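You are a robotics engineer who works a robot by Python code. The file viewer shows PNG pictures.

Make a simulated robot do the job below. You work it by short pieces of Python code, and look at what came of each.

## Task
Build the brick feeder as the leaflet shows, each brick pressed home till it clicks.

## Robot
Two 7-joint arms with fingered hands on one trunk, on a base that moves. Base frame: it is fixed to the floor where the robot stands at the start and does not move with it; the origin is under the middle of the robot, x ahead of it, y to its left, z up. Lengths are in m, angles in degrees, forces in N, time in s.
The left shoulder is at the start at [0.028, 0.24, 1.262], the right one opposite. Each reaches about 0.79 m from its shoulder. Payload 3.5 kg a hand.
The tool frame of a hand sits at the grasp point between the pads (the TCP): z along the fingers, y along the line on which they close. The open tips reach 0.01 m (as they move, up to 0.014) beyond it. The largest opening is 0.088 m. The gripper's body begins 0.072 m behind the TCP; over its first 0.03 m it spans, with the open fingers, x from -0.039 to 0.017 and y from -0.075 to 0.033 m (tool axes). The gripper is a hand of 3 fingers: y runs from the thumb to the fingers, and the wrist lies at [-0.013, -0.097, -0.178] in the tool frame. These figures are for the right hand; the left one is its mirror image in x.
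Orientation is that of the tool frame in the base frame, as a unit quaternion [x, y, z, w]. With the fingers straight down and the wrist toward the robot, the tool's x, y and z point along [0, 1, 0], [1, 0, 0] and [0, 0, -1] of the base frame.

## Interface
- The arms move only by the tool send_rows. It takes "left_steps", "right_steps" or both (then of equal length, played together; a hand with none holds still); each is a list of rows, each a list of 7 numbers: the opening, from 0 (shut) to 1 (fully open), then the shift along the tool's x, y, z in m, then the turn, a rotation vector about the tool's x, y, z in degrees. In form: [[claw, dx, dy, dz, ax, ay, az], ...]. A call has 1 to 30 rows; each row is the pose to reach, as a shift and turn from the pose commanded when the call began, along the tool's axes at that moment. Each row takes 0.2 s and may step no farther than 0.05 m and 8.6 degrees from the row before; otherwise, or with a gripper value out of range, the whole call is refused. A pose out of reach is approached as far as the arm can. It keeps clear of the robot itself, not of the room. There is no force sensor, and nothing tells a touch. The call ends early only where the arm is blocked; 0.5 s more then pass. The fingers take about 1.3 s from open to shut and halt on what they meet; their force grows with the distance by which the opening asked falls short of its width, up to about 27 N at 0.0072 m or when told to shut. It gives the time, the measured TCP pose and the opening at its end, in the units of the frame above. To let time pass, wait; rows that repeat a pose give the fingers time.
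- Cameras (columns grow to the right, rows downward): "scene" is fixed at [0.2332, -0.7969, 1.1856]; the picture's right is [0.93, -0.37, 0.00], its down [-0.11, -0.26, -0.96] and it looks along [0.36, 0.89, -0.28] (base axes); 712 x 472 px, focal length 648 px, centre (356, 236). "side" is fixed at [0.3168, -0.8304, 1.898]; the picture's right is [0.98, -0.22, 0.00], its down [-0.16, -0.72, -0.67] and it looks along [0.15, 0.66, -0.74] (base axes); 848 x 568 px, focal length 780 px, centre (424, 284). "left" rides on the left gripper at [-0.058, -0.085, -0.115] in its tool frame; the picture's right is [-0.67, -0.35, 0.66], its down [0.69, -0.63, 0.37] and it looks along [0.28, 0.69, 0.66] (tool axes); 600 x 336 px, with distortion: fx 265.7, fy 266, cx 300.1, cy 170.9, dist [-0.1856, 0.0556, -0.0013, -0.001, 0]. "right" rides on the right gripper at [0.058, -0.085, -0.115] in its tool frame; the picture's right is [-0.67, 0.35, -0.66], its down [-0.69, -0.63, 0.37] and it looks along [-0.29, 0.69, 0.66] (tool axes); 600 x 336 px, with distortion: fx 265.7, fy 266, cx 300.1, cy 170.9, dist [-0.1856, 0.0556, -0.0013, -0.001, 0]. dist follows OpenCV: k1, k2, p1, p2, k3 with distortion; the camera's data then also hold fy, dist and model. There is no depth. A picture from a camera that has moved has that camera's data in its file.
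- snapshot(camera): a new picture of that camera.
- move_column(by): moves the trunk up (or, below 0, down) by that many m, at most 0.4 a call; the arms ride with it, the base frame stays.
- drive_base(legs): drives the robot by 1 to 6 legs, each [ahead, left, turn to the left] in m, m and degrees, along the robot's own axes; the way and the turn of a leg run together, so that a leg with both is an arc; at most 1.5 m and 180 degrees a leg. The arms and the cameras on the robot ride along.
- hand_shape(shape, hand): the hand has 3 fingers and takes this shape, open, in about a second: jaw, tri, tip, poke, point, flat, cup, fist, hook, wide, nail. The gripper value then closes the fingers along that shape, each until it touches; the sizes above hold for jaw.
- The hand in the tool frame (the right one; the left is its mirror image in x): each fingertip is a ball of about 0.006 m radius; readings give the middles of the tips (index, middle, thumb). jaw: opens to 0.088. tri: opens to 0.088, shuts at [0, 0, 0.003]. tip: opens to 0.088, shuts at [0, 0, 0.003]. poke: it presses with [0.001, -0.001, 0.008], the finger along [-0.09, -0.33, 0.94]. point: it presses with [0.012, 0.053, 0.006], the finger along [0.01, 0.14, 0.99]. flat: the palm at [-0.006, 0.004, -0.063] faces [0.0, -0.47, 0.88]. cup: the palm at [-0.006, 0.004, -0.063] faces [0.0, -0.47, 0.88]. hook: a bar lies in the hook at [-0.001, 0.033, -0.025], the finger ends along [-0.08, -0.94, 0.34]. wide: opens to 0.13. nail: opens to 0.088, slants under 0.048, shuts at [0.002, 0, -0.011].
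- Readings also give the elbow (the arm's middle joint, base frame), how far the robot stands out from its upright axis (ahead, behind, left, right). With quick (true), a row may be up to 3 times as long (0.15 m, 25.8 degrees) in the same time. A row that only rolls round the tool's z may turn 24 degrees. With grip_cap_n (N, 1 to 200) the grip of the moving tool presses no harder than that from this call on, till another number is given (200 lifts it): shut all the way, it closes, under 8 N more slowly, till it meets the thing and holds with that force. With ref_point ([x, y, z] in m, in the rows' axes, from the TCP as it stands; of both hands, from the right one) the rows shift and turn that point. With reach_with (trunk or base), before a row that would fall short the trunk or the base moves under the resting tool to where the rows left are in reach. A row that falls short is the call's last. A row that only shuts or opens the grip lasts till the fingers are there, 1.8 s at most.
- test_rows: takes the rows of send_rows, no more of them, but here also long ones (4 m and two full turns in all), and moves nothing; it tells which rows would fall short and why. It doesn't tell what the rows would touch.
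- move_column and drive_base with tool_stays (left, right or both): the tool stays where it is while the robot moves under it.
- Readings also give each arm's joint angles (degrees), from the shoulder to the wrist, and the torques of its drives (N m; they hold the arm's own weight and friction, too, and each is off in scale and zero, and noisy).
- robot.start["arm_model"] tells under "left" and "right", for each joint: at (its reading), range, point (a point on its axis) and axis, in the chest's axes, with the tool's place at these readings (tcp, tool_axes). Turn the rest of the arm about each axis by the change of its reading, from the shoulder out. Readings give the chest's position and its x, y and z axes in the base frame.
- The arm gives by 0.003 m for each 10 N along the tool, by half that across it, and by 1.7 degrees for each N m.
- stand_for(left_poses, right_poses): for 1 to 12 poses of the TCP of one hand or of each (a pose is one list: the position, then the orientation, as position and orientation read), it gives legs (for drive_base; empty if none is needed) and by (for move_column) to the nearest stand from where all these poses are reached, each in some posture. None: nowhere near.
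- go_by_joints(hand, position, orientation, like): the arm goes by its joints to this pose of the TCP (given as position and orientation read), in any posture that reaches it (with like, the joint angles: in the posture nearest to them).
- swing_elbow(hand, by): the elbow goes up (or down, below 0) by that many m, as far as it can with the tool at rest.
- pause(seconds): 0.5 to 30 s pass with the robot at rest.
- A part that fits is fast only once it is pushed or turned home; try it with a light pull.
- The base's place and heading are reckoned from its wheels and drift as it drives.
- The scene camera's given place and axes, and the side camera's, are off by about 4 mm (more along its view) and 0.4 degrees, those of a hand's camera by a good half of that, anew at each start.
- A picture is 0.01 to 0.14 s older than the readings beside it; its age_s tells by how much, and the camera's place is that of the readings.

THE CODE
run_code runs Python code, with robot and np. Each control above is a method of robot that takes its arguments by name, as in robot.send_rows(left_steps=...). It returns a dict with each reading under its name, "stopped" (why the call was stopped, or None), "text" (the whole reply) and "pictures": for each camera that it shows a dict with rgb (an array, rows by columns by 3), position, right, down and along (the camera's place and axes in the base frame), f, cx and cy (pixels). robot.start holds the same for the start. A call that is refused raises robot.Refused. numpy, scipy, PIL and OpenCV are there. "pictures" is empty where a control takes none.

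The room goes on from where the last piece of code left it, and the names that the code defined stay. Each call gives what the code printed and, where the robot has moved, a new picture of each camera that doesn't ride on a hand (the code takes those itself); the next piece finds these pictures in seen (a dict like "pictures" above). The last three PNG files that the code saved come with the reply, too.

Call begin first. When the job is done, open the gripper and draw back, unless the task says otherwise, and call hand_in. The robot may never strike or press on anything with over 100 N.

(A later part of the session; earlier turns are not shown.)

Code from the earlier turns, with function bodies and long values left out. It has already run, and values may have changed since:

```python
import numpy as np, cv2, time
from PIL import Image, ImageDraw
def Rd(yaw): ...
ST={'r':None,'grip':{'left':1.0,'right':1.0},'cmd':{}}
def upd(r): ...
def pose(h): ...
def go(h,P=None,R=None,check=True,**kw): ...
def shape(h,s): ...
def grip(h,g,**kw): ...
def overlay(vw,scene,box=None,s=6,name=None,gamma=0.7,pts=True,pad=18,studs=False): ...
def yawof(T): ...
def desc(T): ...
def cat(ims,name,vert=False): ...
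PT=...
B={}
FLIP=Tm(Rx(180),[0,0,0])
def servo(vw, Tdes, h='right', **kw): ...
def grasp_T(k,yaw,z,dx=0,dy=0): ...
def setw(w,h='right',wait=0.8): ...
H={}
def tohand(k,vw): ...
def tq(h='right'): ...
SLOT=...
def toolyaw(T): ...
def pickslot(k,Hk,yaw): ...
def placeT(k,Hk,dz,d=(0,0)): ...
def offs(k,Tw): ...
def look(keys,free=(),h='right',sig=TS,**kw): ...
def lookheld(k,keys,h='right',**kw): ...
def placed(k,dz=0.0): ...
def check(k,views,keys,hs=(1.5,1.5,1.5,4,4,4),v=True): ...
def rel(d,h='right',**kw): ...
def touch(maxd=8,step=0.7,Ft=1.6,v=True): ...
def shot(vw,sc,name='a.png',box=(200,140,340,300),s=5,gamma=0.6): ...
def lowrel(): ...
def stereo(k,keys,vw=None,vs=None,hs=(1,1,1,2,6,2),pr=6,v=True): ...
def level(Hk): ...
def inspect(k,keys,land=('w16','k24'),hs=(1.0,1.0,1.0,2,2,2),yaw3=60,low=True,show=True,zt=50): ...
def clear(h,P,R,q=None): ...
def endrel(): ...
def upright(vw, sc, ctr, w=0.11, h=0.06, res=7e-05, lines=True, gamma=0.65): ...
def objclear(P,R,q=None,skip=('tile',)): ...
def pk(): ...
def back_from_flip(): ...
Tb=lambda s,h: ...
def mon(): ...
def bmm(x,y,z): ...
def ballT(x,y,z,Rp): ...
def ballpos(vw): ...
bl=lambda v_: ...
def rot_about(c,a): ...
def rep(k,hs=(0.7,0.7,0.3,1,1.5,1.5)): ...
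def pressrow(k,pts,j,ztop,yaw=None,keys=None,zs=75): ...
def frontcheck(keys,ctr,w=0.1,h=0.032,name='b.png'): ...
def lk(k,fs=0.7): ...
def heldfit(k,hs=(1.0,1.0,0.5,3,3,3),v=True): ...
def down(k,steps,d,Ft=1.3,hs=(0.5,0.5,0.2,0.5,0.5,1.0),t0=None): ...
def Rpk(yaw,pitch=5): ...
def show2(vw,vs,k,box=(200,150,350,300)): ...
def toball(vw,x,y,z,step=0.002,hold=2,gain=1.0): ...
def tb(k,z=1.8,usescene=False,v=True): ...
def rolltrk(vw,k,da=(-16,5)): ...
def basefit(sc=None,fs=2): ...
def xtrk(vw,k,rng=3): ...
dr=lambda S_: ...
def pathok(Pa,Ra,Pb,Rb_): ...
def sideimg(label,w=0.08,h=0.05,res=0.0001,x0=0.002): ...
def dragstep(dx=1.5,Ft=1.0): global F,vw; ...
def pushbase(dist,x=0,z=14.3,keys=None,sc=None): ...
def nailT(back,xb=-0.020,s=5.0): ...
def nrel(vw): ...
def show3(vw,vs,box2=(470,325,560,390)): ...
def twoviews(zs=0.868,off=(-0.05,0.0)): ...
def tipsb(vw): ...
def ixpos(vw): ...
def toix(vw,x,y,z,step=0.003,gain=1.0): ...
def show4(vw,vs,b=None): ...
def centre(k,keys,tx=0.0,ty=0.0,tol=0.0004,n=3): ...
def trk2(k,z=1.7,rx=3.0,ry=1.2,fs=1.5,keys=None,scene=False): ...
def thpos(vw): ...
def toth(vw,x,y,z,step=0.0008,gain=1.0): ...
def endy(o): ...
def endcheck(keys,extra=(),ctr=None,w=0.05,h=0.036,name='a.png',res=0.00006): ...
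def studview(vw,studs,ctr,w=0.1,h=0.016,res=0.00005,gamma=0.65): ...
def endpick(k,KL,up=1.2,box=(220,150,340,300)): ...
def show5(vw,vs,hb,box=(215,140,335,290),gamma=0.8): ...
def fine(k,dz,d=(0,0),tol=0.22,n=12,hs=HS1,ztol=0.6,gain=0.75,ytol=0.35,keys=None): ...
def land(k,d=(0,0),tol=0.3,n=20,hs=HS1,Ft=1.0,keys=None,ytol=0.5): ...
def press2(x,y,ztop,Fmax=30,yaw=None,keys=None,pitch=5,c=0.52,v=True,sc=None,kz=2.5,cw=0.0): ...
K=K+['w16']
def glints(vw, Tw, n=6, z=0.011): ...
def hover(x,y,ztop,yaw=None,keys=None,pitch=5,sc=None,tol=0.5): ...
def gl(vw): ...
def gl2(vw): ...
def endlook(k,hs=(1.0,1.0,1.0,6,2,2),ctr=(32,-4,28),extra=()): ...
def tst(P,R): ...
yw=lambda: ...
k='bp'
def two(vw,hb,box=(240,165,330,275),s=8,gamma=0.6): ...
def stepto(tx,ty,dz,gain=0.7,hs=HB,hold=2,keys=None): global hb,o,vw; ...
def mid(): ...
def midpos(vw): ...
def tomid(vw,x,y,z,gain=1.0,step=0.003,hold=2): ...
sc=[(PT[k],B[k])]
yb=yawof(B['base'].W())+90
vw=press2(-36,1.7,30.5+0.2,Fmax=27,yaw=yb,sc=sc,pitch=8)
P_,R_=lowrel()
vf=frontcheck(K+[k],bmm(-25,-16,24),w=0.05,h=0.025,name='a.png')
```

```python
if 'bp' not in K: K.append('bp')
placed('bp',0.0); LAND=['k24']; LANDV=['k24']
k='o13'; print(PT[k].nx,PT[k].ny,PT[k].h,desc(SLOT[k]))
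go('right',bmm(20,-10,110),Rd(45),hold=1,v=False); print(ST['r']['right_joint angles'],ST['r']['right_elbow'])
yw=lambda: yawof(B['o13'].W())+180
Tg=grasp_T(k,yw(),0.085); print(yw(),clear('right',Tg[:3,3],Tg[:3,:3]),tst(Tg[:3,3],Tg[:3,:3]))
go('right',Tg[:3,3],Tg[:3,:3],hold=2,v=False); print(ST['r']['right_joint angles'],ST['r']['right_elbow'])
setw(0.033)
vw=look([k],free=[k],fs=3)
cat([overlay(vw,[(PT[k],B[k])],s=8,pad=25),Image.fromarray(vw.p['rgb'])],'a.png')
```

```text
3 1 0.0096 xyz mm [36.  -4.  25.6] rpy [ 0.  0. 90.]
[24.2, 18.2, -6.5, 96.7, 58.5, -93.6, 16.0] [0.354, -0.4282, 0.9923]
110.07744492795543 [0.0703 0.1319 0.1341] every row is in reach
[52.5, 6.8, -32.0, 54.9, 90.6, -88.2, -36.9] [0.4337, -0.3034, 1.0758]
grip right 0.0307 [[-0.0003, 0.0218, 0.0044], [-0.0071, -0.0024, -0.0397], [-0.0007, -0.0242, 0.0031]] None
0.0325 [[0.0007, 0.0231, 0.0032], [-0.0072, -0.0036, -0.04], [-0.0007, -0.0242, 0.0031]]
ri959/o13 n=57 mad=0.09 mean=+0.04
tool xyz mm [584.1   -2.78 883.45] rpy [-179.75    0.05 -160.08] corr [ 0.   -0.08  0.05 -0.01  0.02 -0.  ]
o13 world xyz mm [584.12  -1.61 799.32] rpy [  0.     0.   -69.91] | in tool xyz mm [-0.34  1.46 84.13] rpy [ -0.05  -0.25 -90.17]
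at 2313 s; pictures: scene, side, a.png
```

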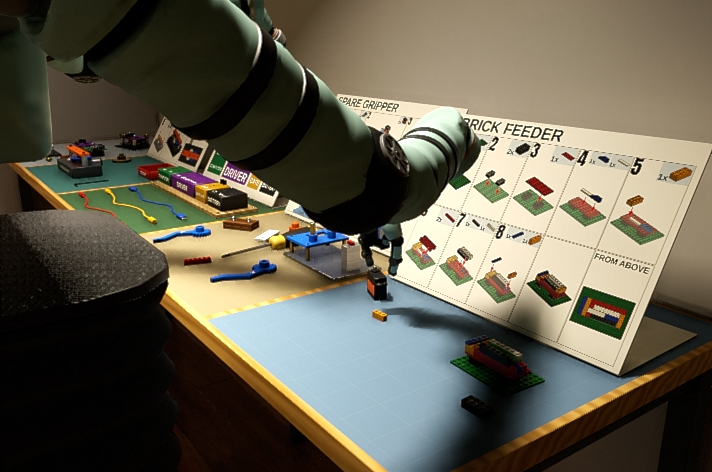

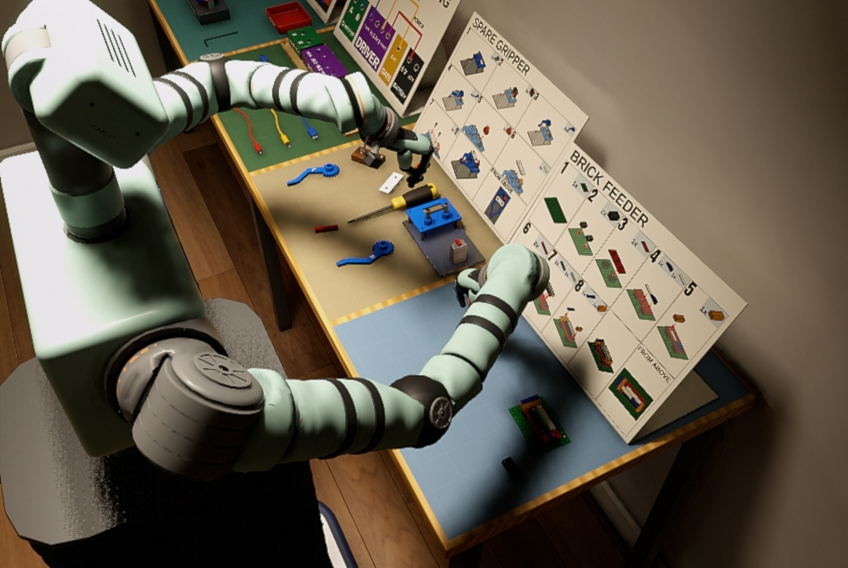

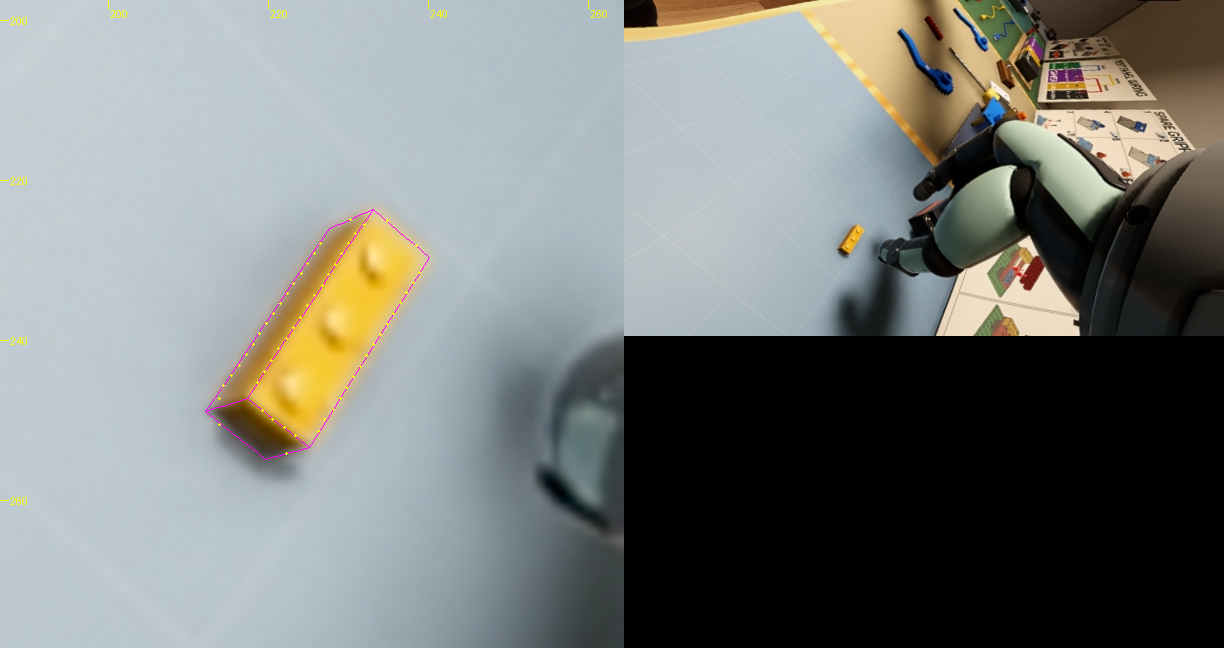

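```python
def endpick2(k,KL,tx,up=1.2,box=(230,160,330,280)):
    vw=look(KL,free=[k],fs=0.5,v=False); servo(vw,grasp_T(k,yw(),0.0125,dx=-tx),step=0.003,hold=2,v=False)
    vw=centre(k,KL,tx=tx,ty=-0.0008); touch(maxd=7,step=0.6,Ft=1.3); rel([0,0,up+0.3],hold=2)
    vw=centre(k,KL,tx=tx,ty=-0.0008,tol=0.0005,n=3)
    grip('right',0.0,grip_cap_n=3); r=upd(robot.pause(seconds=2.0)); print(r['right_grip_width'],r['right_fingertips'][::2])
    v1=look(KL,free=[k],fs=0.8,v=False); tohand(k,v1); print(desc(H[k]@FLIP))
    rel([0,0,6],step=0.003,hold=2); v2,hb=heldfit(k,hs=(0.7,0.7,0.5,1,4,1))
    cat([shot(v1,[(PT[k],B[k])],None,box,s=6,gamma=0.8),shot(v2,[(PT[k],hb)],None,box,s=6,gamma=0.8)],'a.png'); return hb
servo(vw,grasp_T(k,yw(),0.04),step=0.012,hold=2,v=False)
vw=look([k],free=[k],fs=2); servo(vw,grasp_T(k,yw(),0.024),step=0.008,hold=2,v=False)
hb=endpick2(k,[k],0.0008)
```

```text
ri960/o13 n=67 mad=0.11 mean=-0.02
tool xyz mm [583.92  -2.59 840.26] rpy [ 179.79    0.13 -159.72] corr [ 0.02  0.01 -0.04 -0.01  0.02 -0.  ]
o13 world xyz mm [583.92  -1.73 799.32] rpy [  0.     0.   -69.81] | in tool xyz mm [-0.2   0.66 40.94] rpy [ -0.13   0.21 -89.91]
in tool xyz mm [ 0.95 -0.92 12.72] rpy [  0.13   0.15 -90.2 ]
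touch [(810.8, 0.1), (809.3, 0.3), (809.3, 3.0)]
in tool xyz mm [ 1.12 -0.33 12.07] rpy [ -0.     0.23 -90.13]
grip right 0.0184 [[0.0001, 0.0152, 0.0044], [-0.0063, -0.0032, -0.0422], [0.0007, -0.0164, 0.0028]] None
0.0183 [[-0.0004, 0.0165, 0.0028], [0.0007, -0.0164, 0.0028]]
xyz mm [ 1.19 -0.15 11.74] rpy [  0.13   0.14 -90.58]
held xyz mm [ 0.79 -0.07 11.72] rpy [  1.91  -0.01 -90.15] 0.0173
at 2324 s; pictures: scene, side, a.png
```

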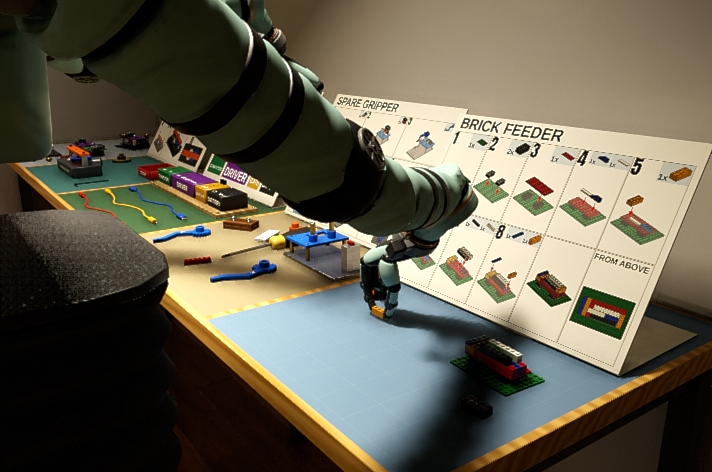

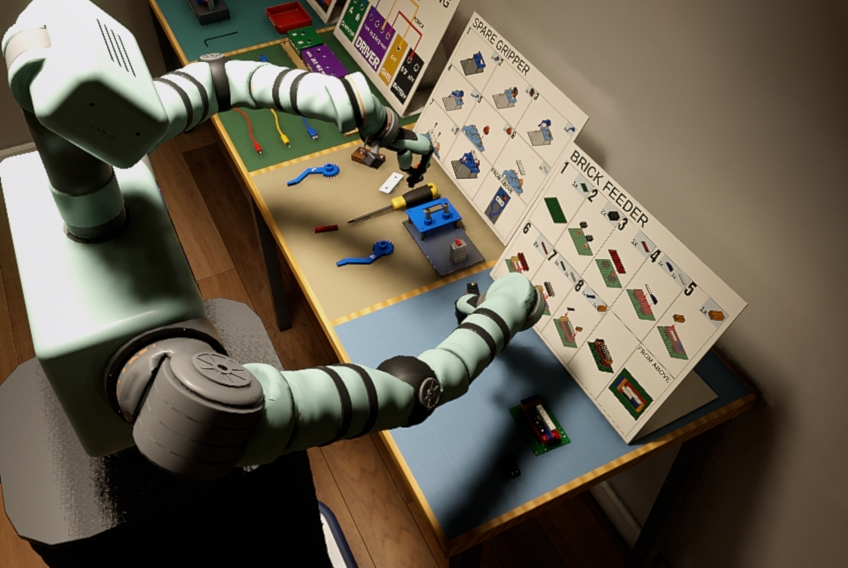

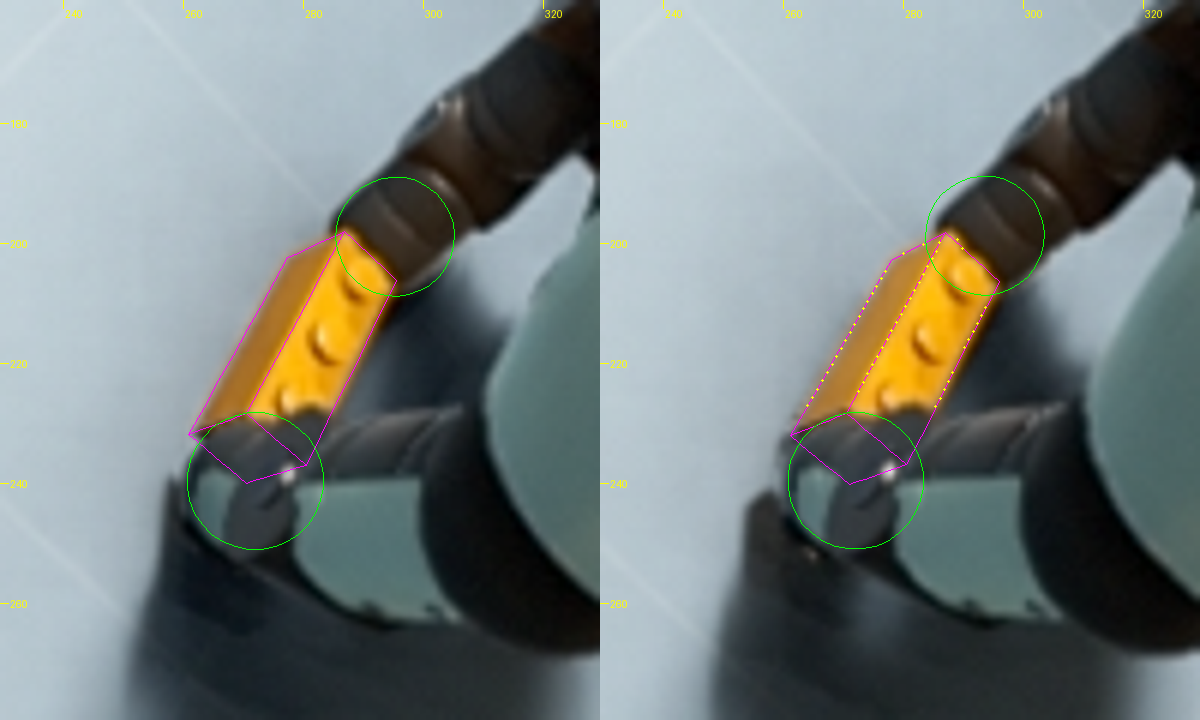

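```python
H[k]=hb.T().copy()
upd(robot.pause(seconds=2.0)); v2,hb=heldfit(k,hs=(0.7,0.7,0.5,1,4,1)); print(ST['r']['right_fingertips'][::2])
H[k]=hb.T().copy()
print(pickslot(k,H[k],12))
Tp=placeT(k,level(H[k]),22.0,d=(1.5,0)); print(toolyaw(Tp),np.round(Tp[:3,3],4),clear('right',Tp[:3,3],Tp[:3,:3]))
z0=ST['cmd']['right'][0][2]
Pm=np.r_[0.61,-0.09,z0+0.006]
go('right',Pm,Rd(30),step=0.015,hold=1,v=False)
v2,hb=heldfit(k,hs=(0.7,0.7,0.5,1,4,1)); print(ST['r']['right_fingertips'][::2],ST['r']['right_joint angles'])
ok=np.linalg.norm(hb.x[:3])<0.8 and ST['r']['right_grip_width']>0.015
if ok:
    go('right',np.r_[Pm[:2],Tp[2,3]],Tp[:3,:3],step=0.012,hold=0,v=False)
    go('right',Tp[:3,3],Tp[:3,:3],step=0.015,hold=2,v=False)
    vw,hb=lookheld(k,K,hs=(0.5,0.5,0.3,1,3,1)); o=offs(k,hb.W()); print(np.round(o,2),ST['r']['right_grip_width'])
def two(vw,hb,box=(215,150,330,290),s=6,gamma=0.6,keys=None):
    cat([shot(vw,[(PT[j],B[j]) for j in (keys or K)]+[(PT[k],hb)],None,box,s=s,gamma=gamma),Image.fromarray((255*(np.array(Image.fromarray(vw.p['rgb']).crop(box).resize(((box[2]-box[0])*s,(box[3]-box[1])*s),Image.BICUBIC))/255.)**gamma).astype(np.uint8))],'a.png')
two(vw,hb,box=(190,150,330,290))
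```

```text
held xyz mm [ 0.77  0.04 11.76] rpy [  1.95  -0.05 -90.05] 0.0173
[[0.0004, 0.0162, 0.0035], [0.0004, -0.016, 0.0034]]
180
12.592206949792743 [ 0.6627 -0.2329  0.8587] [0.0447 0.093  0.0054]
held xyz mm [ 0.76 -0.05 11.85] rpy [  1.77  -0.1  -89.9 ] 0.0173
[[0.0004, 0.0162, 0.0035], [0.0004, -0.016, 0.0034]] [28.6, 11.9, -33.8, 83.4, 28.6, -75.1, 49.3]
ri968/base n=186 mad=0.10 mean=-0.06; ri968/k1 n=17 mad=0.18 mean=+0.18; ri968/k2 n=18 mad=0.09 mean=+0.08; ri968/rp n=83 mad=0.12 mean=+0.11; ri968/slope n=14 mad=0.14 mean=+0.01; ri968/tile n=7 mad=0.06 mean=-0.04; ri968/o24 n=31 mad=0.12 mean=+0.07; ri968/r1 n=61 mad=0.51 mean=+0.19; ri968/r2 n=22 mad=0.33 mean=-0.33; ri968/w16 n=131 mad=0.14 mean=-0.02; ri968/k16 n=100 mad=0.52 mean=+0.51; ri968/bp n=71 mad=0.12 mean=+0.02; ri968/o13 n=51 mad=0.09 mean=+0.04
tool xyz mm [ 662.52 -234.27  858.68] rpy [179.9   -0.28 102.62] corr [-1.08 -0.27  0.08  0.14 -0.05 -0.13] 
held xyz mm [ 0.89  0.03 11.79] rpy [  1.74   0.34 -90.99] d [ 0.12 -0.01  0.04  0.39  0.21 -0.94] sd [0.15 0.32 0.27 0.94 1.02 0.66]
[ 2.6  -0.46 21.97 -0.23 -1.46  0.97] 0.0176
at 2333 s; pictures: scene, side, a.png
```

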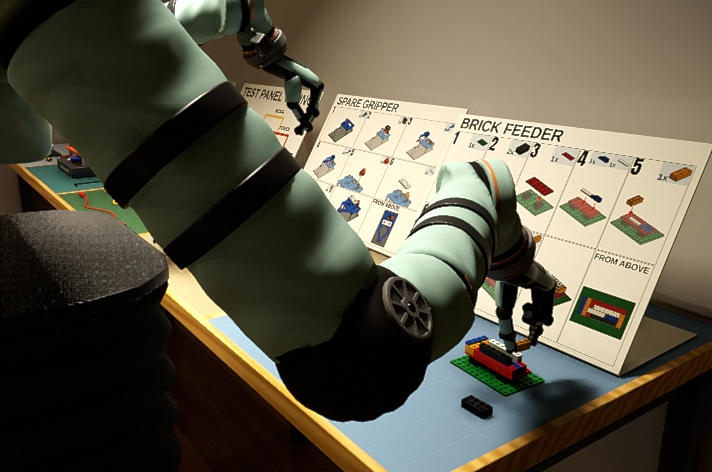

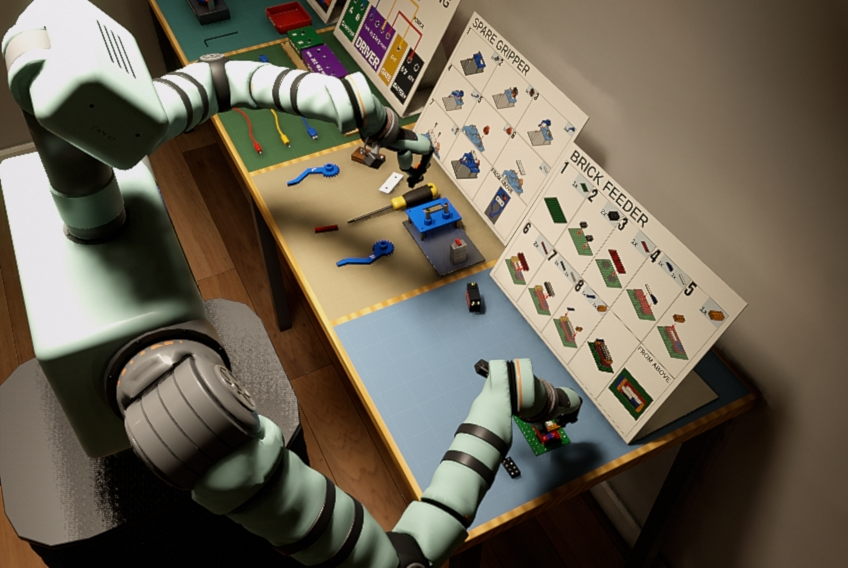

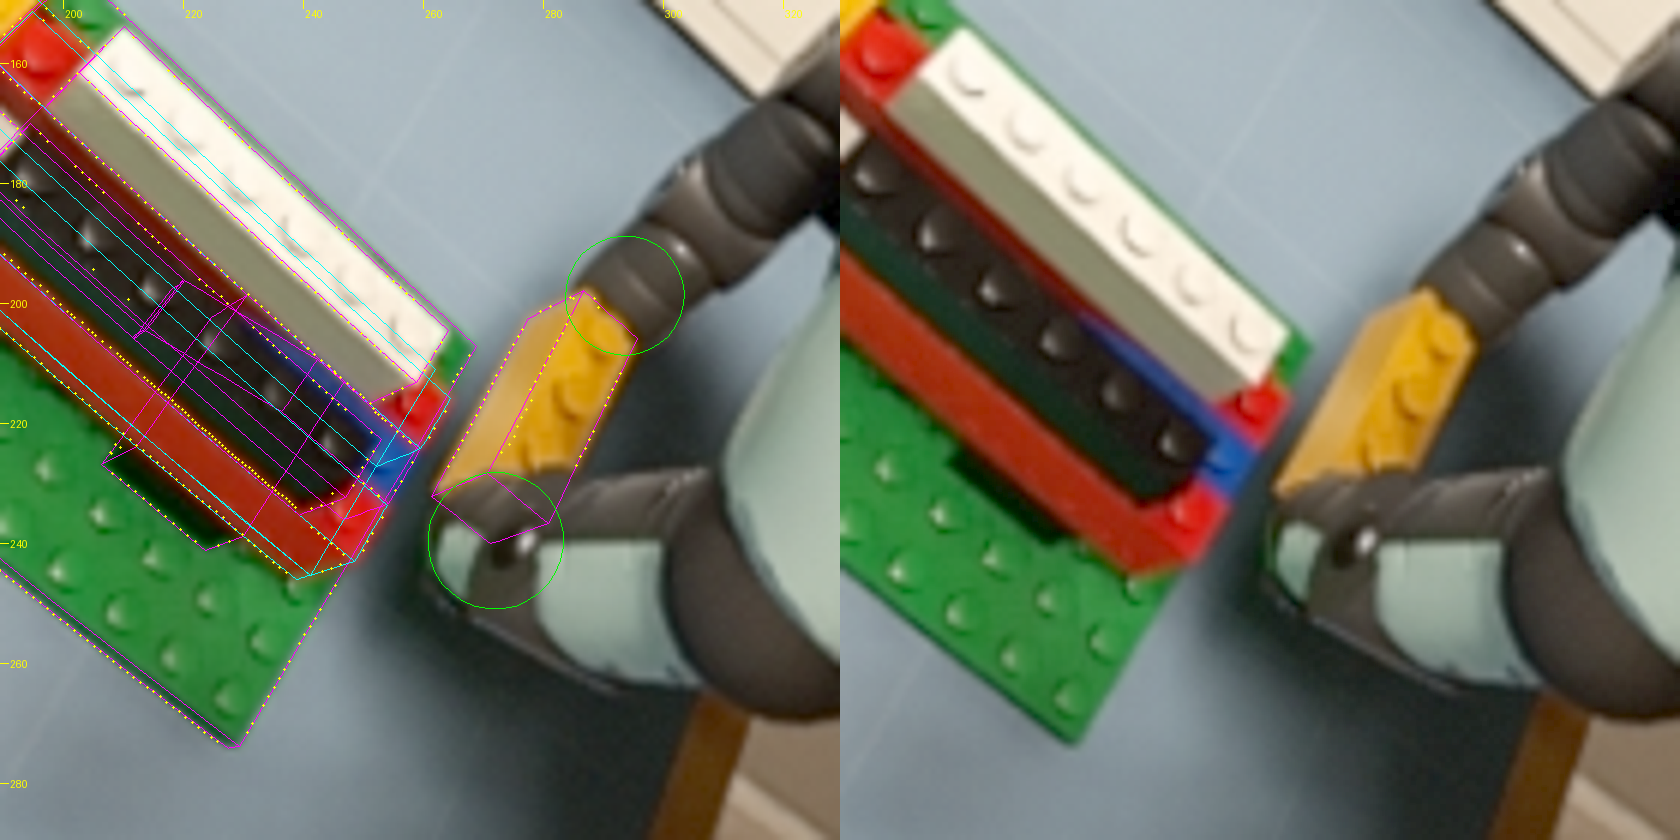

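```python
HO=(0.4,0.4,0.2,0.7,2,0.8)
t0=tq()
for dz in (-6,-4,-3,-2.5,-2.2):
    F=stepto(1.5,0,dz,gain=0.7,hs=HO)
    if F>1.3: break
two(vw,hb,box=(210,160,330,290),s=7)
```

```text
[ 1.9  -0.47 17.09 -0.11 -1.92  0.28] F 0.1 hand [ 0.09 -0.    0.02  0.26 -0.21 -0.78] corr [-0.9 -0.7 -0.3] 0.0176
[ 1.16 -0.02 12.94 -0.1  -2.23  0.2 ] F -0.4 hand [ 0.07 -0.01  0.02  0.22 -0.58 -0.68] corr [-1.  -0.8  0. ] 0.0176
[ 1.98  0.15 10.07 -0.15 -1.73  0.2 ] F -0.4 hand [ 0.07 -0.02  0.02  0.22 -0.1  -0.68] corr [-1.8 -0.7  0.3] 0.0176
[ 1.11 -0.51  7.58  0.07 -1.59 -0.09] F 0.4 hand [ 0.08 -0.02  0.03  0.15  0.1  -0.44] corr [-1.5 -1.   0.3] 0.0176
[ 1.46 -0.64  4.98  0.07 -1.44 -0.06] F 0.1 hand [ 0.09 -0.03  0.03  0.18  0.25 -0.47] corr [-1.4 -0.9 -0.6] 0.0176
at 2338 s; pictures: scene, side, a.png
```

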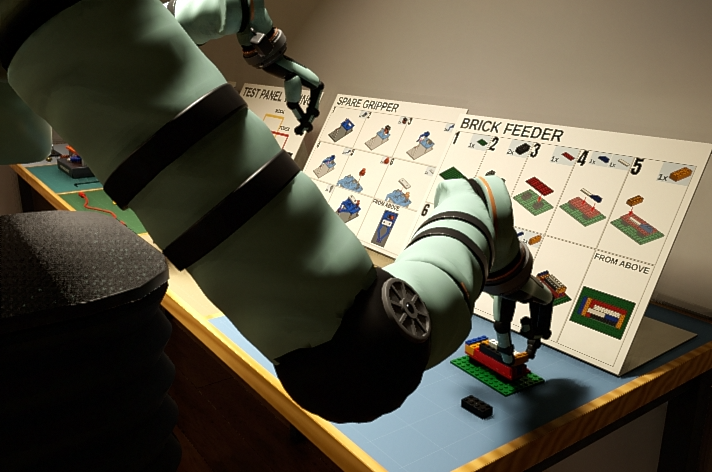

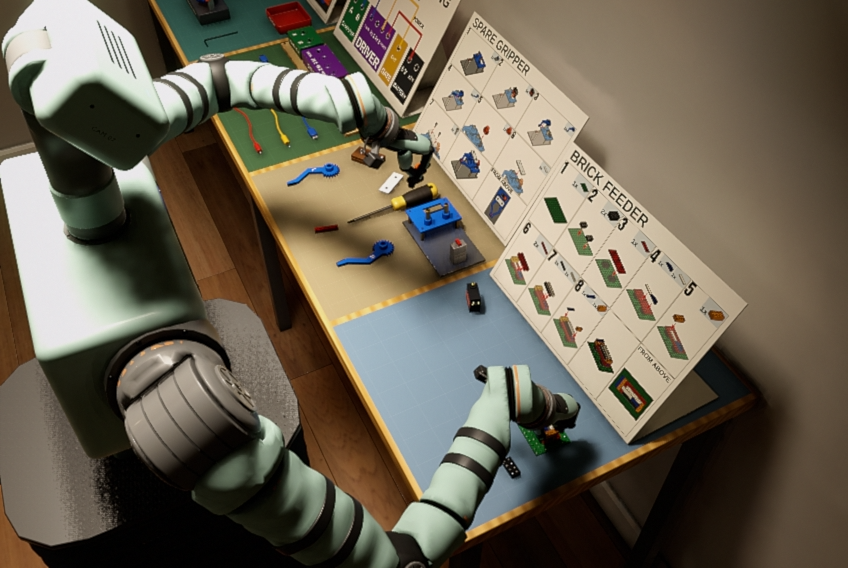

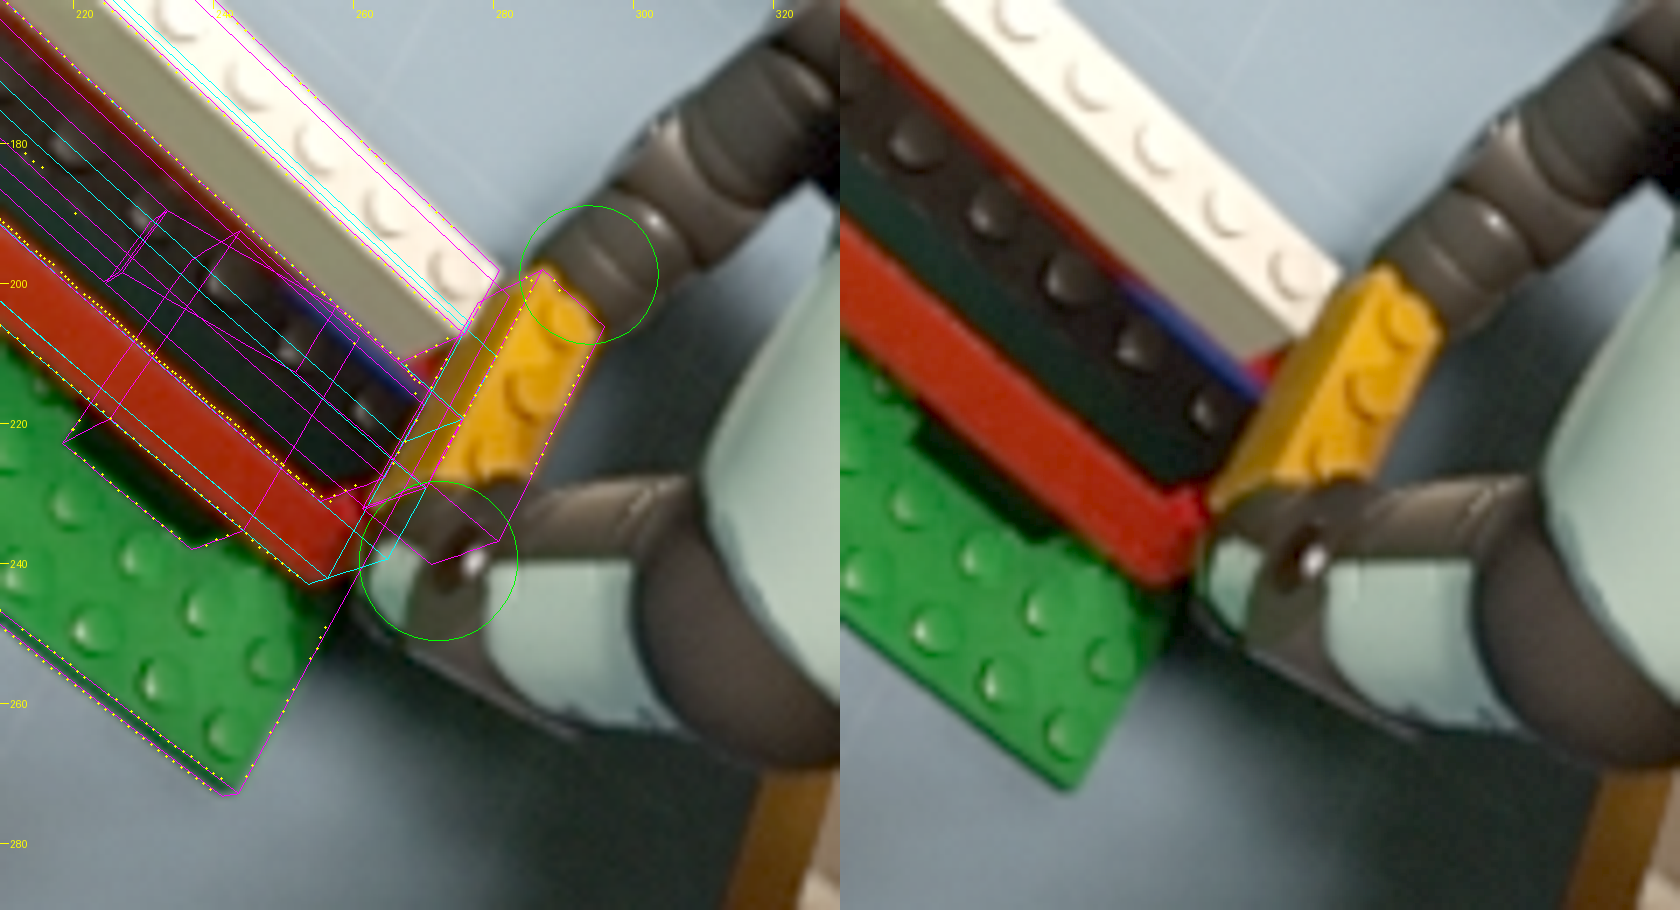

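```python
stepto(0.3,0,-1.2,gain=0.7,hs=HO)
for n in range(4):
    if abs(o[0]-0.1)<0.3 and abs(o[1])<0.25 and o[2]<3.4: break
    stepto(0.1,0,float(np.clip((2.9-o[2])*0.5,-0.7,0.5)),gain=0.6,hs=HO)
vw_,vs_,hb_=stereo(k,K,hs=(0.7,0.7,0.7,1,3,1),pr=0,v=False)
print(np.round(offs(k,hb_.W()),2),vw_.tool.x,vs_.loc.x)
sc=[(PT[j],B[j]) for j in K]+[(PT[k],hb_)]
ctr=bmm(38,-4,28)
cat([upright(vs_,sc,ctr,w=0.06,h=0.045,res=0.00007,gamma=0.45),upright(vs_,sc,ctr,w=0.06,h=0.045,res=0.00007,lines=False,gamma=0.45)],'b.png')
two(vw,hb,box=(210,160,330,290),s=7)
```

```text
[ 0.5   0.05  3.89  0.1  -1.26 -0.11] F 0.0 hand [ 0.11 -0.07  0.04  0.16  0.41 -0.42] corr [-0.8 -1.4  0.8] 0.0176
[ 0.59  0.06  3.91  0.08 -1.24 -0.07] F -0.2 hand [ 0.11 -0.05  0.03  0.17  0.43 -0.46] corr [-0.9 -1.5  0.8] 0.0176
[-0.21 -0.33  3.51  0.13 -1.28  0.07] F -0.1 hand [ 0.09 -0.06  0.03  0.15  0.47 -0.4 ] corr [-0.6 -1.1 -0.6] 0.0176
[ 0.92  0.3   2.48  0.12 -1.25  0.13] F -0.4 hand [ 0.11 -0.08  0.04  0.16  0.49 -0.44] corr [-0.5 -0.3  0.2] 0.0176
[ 0.69  1.39  2.89  0.01 -1.24  0.2 ] F -0.4 hand [ 0.12 -0.02  0.03  0.17  0.45 -0.49] corr [-1.4 -1.2 -0.1] 0.0176
[ 0.65  1.3   2.82 -0.19 -0.88  0.28] [-1.3933 -1.1917 -0.1178  0.0572 -0.1815  0.214 ] [-0.0544  0.0002 -0.4038  0.      0.      0.    ]
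at 2341 s; pictures: scene, side, b.png, a.png
```

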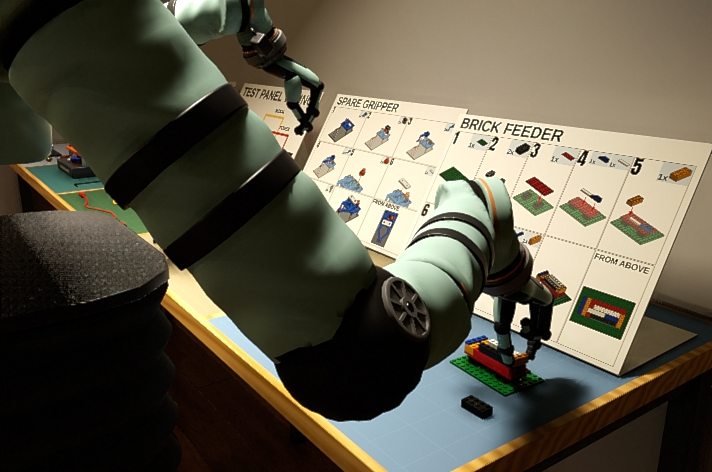

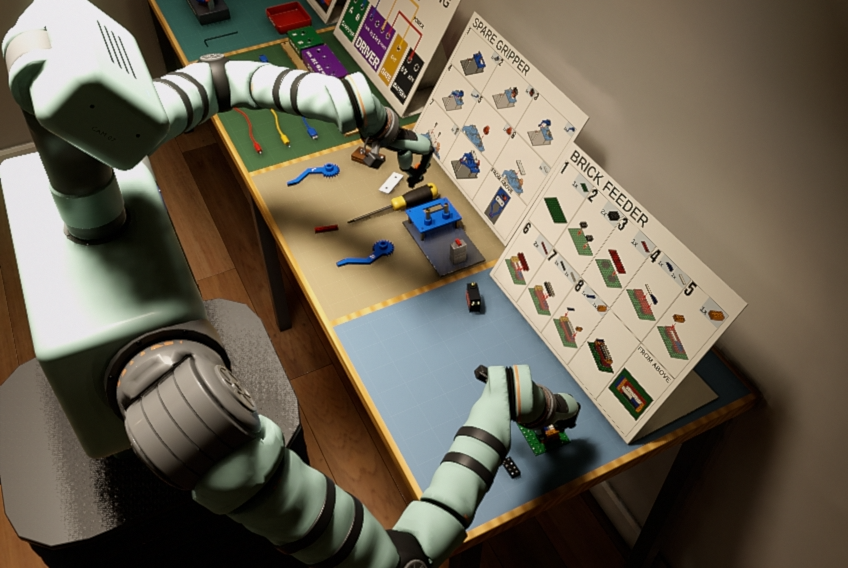

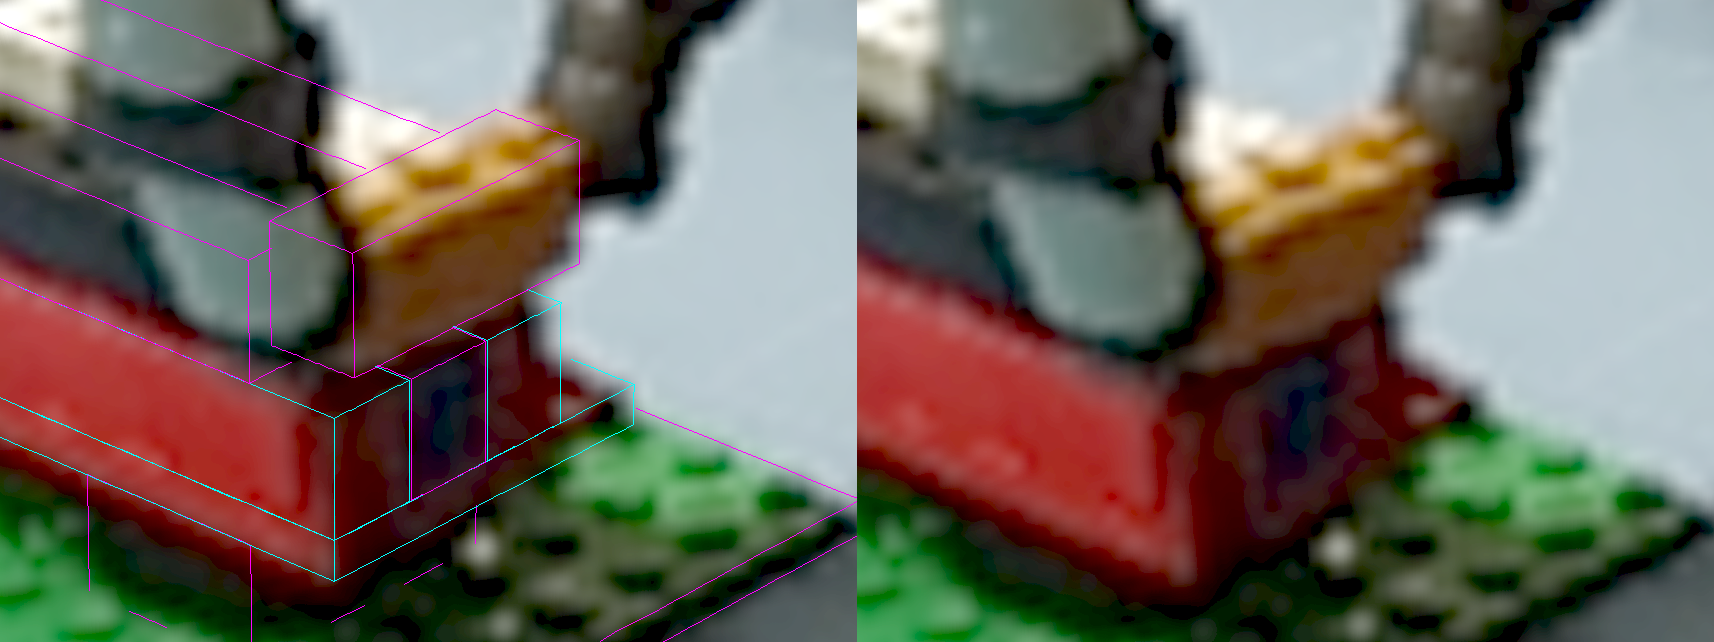

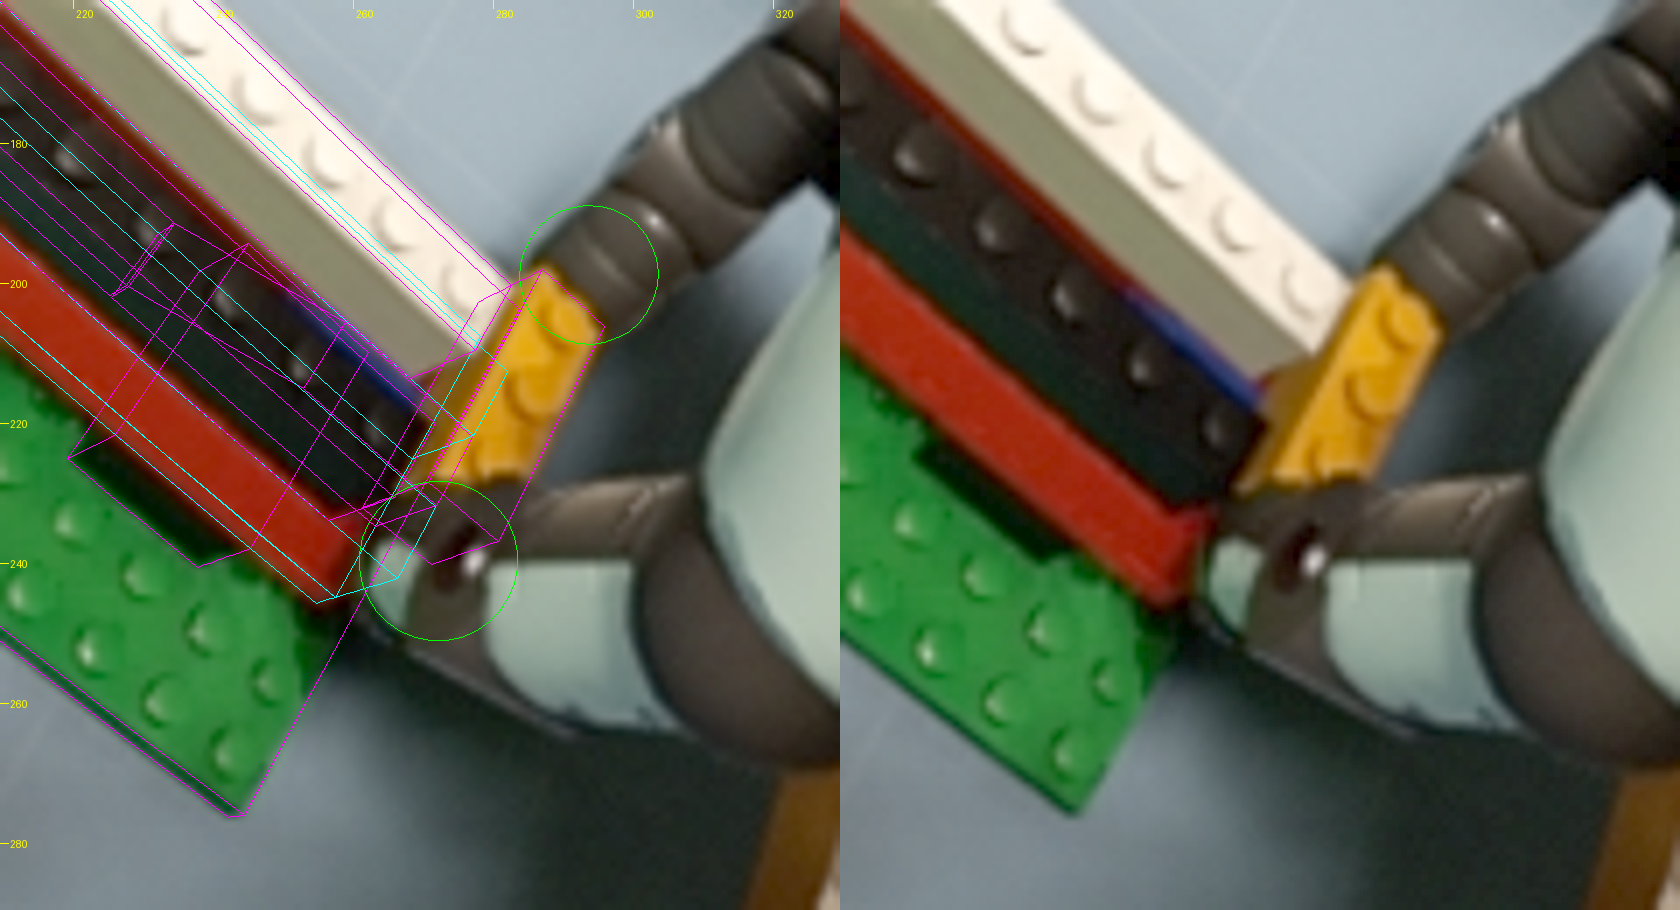

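```python
t0=tq()
for n in range(16):
    good=abs(o[0]-0.05)<0.4 and abs(o[1]+0.1)<0.35
    dz=-0.6 if good else float(np.clip((2.3-o[2])*0.5,-0.5,0.6))
    F=stepto(0.0,-0.1,dz,gain=0.5,hs=HO)
    if F>1.0 and abs(o[0]-0.05)<0.45 and abs(o[1]+0.1)<0.4: break
two(vw,hb,box=(210,160,330,290),s=7)
```

```text
[-0.14 -0.1   2.36  0.02 -1.26 -0.36] F -0.0 hand [ 0.09 -0.08  0.04  0.13  0.45 -0.34] corr [ 0.7 -0.9  0.1] 0.0176
[ 0.14 -0.11  2.    0.03 -1.21  0.02] F 1.0 hand [-0.05 -0.04  0.01  0.1   0.59 -0.24] corr [ 0.  -2.   0.2] 0.0176
[ 0.39 -0.35  1.29  0.08 -0.54 -0.14] F 3.1 hand [-0.22 -0.02 -0.02  0.03  1.27 -0.07] corr [-0.8 -2.   0.5] 0.0176
at 2344 s; pictures: scene, side, a.png
```

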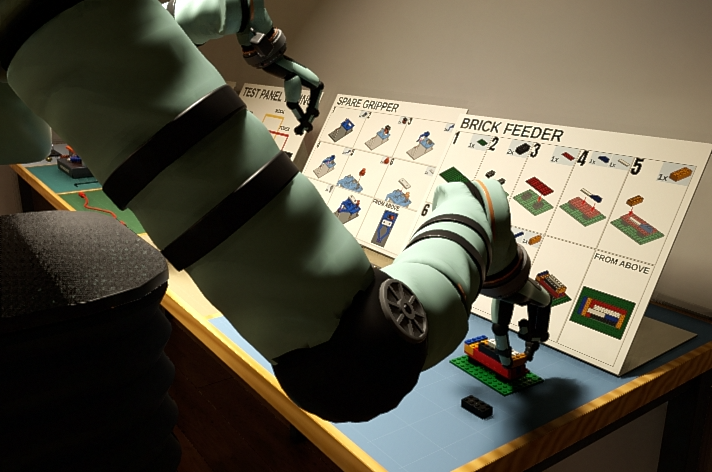

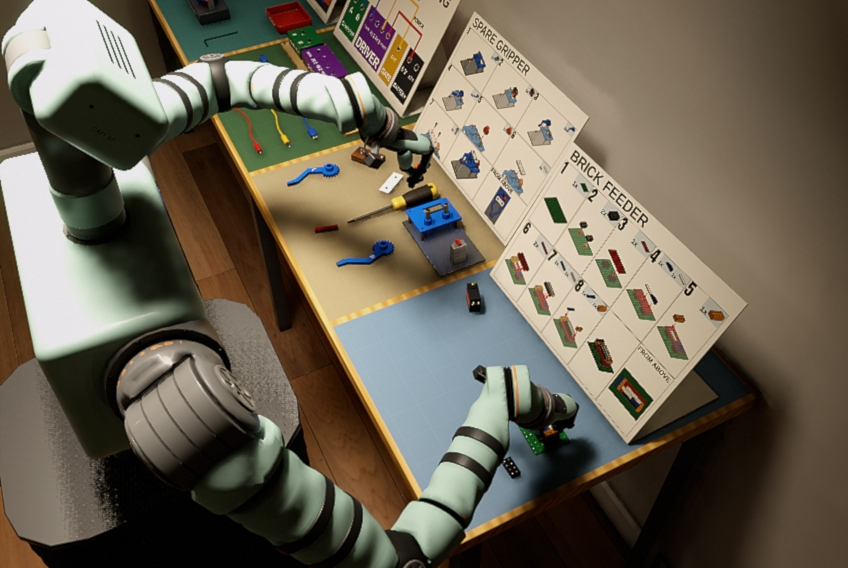

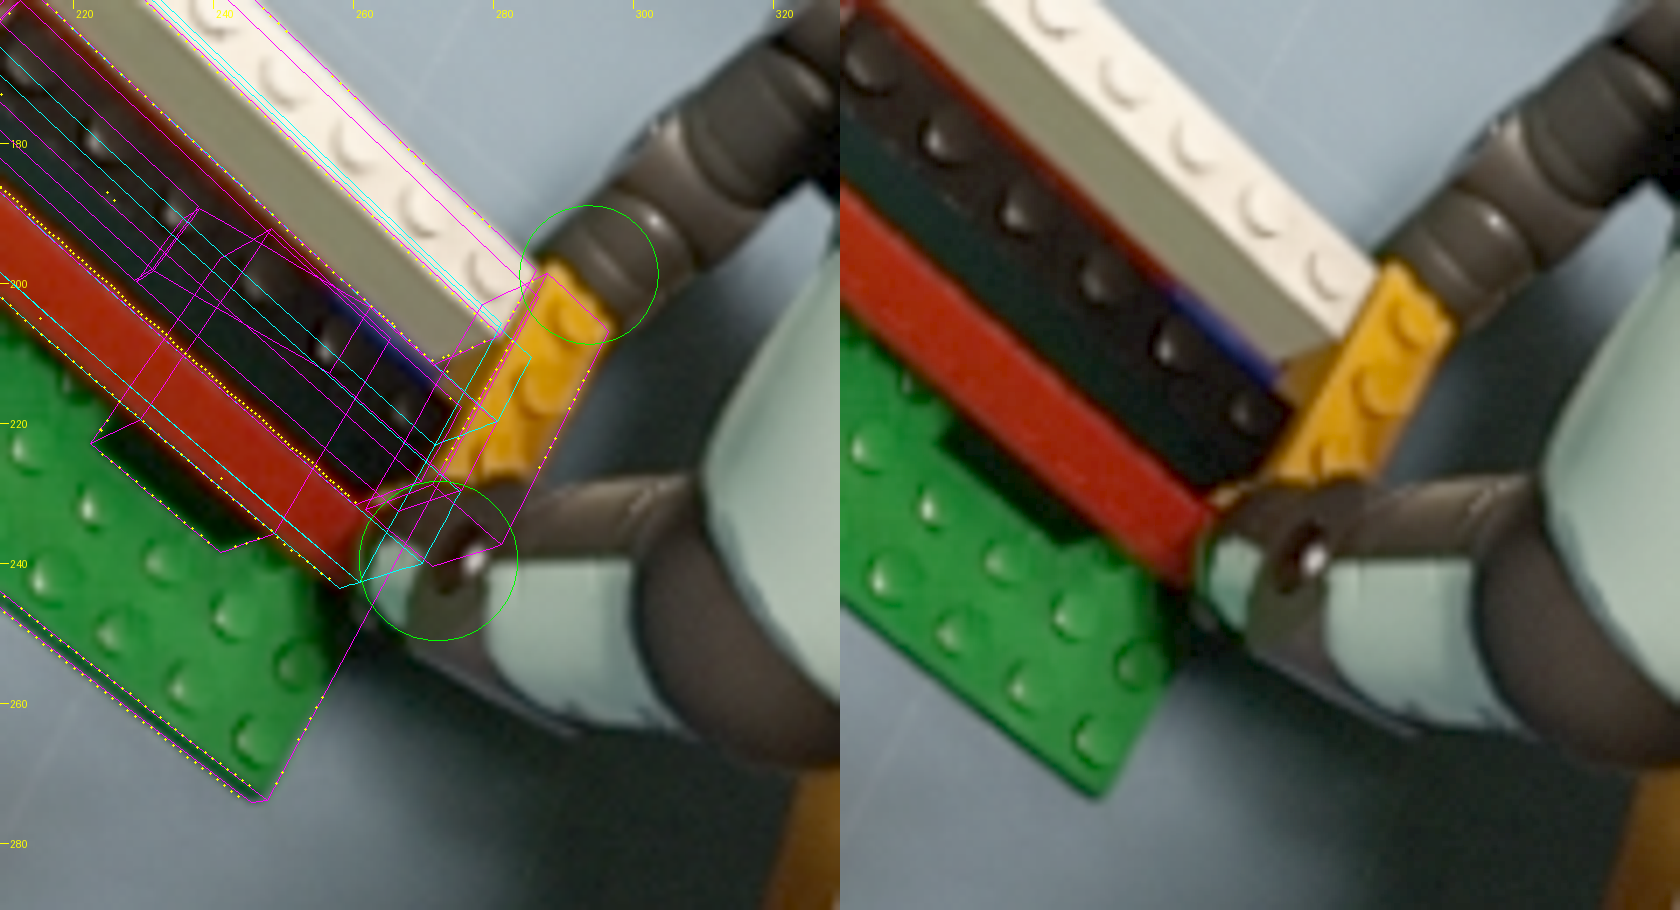

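```python
rel([0,0,0.8],hold=1); setw(0.031)
rel([0,0,5],step=0.002,hold=1); rel([0,0,20],step=0.006,hold=1)
placed(k,1.4)
b=inspect(k,K,land=('k24',),low=False,yaw3=75,zt=62,hs=(1,1,1,2,4,2)); Image.open('a.png').save('b.png')
print(ST['r']['right_joint angles'])
P_,R_=endrel(); print(objclear(P_,R_), clear('right',P_,R_), tst(P_+[0,0,0.06],R_))
```

```text
grip right 0.0278 [[0.0003, 0.0219, 0.0041], [-0.0073, -0.0029, -0.0405], [-0.0008, -0.0219, 0.0035]] None
0.031 [[-0.0003, 0.0212, 0.0026], [-0.0073, -0.0029, -0.0405], [-0.0008, -0.0219, 0.0035]]
o13 offs [-0.27 -0.14  2.17 -0.21  4.93 -0.08] sd [0.12 0.16 0.21 0.79 0.74 0.44]
base xyz mm [ 657.83 -193.48  799.32] rpy [  0.     0.   -77.39]
[43.5, 37.0, -34.4, 64.6, 105.2, -77.6, -38.2]
(0.036, 'base') [0.0165 0.0405 0.0244] every row is in reach
at 2353 s; pictures: scene, side, a.png, b.png
```

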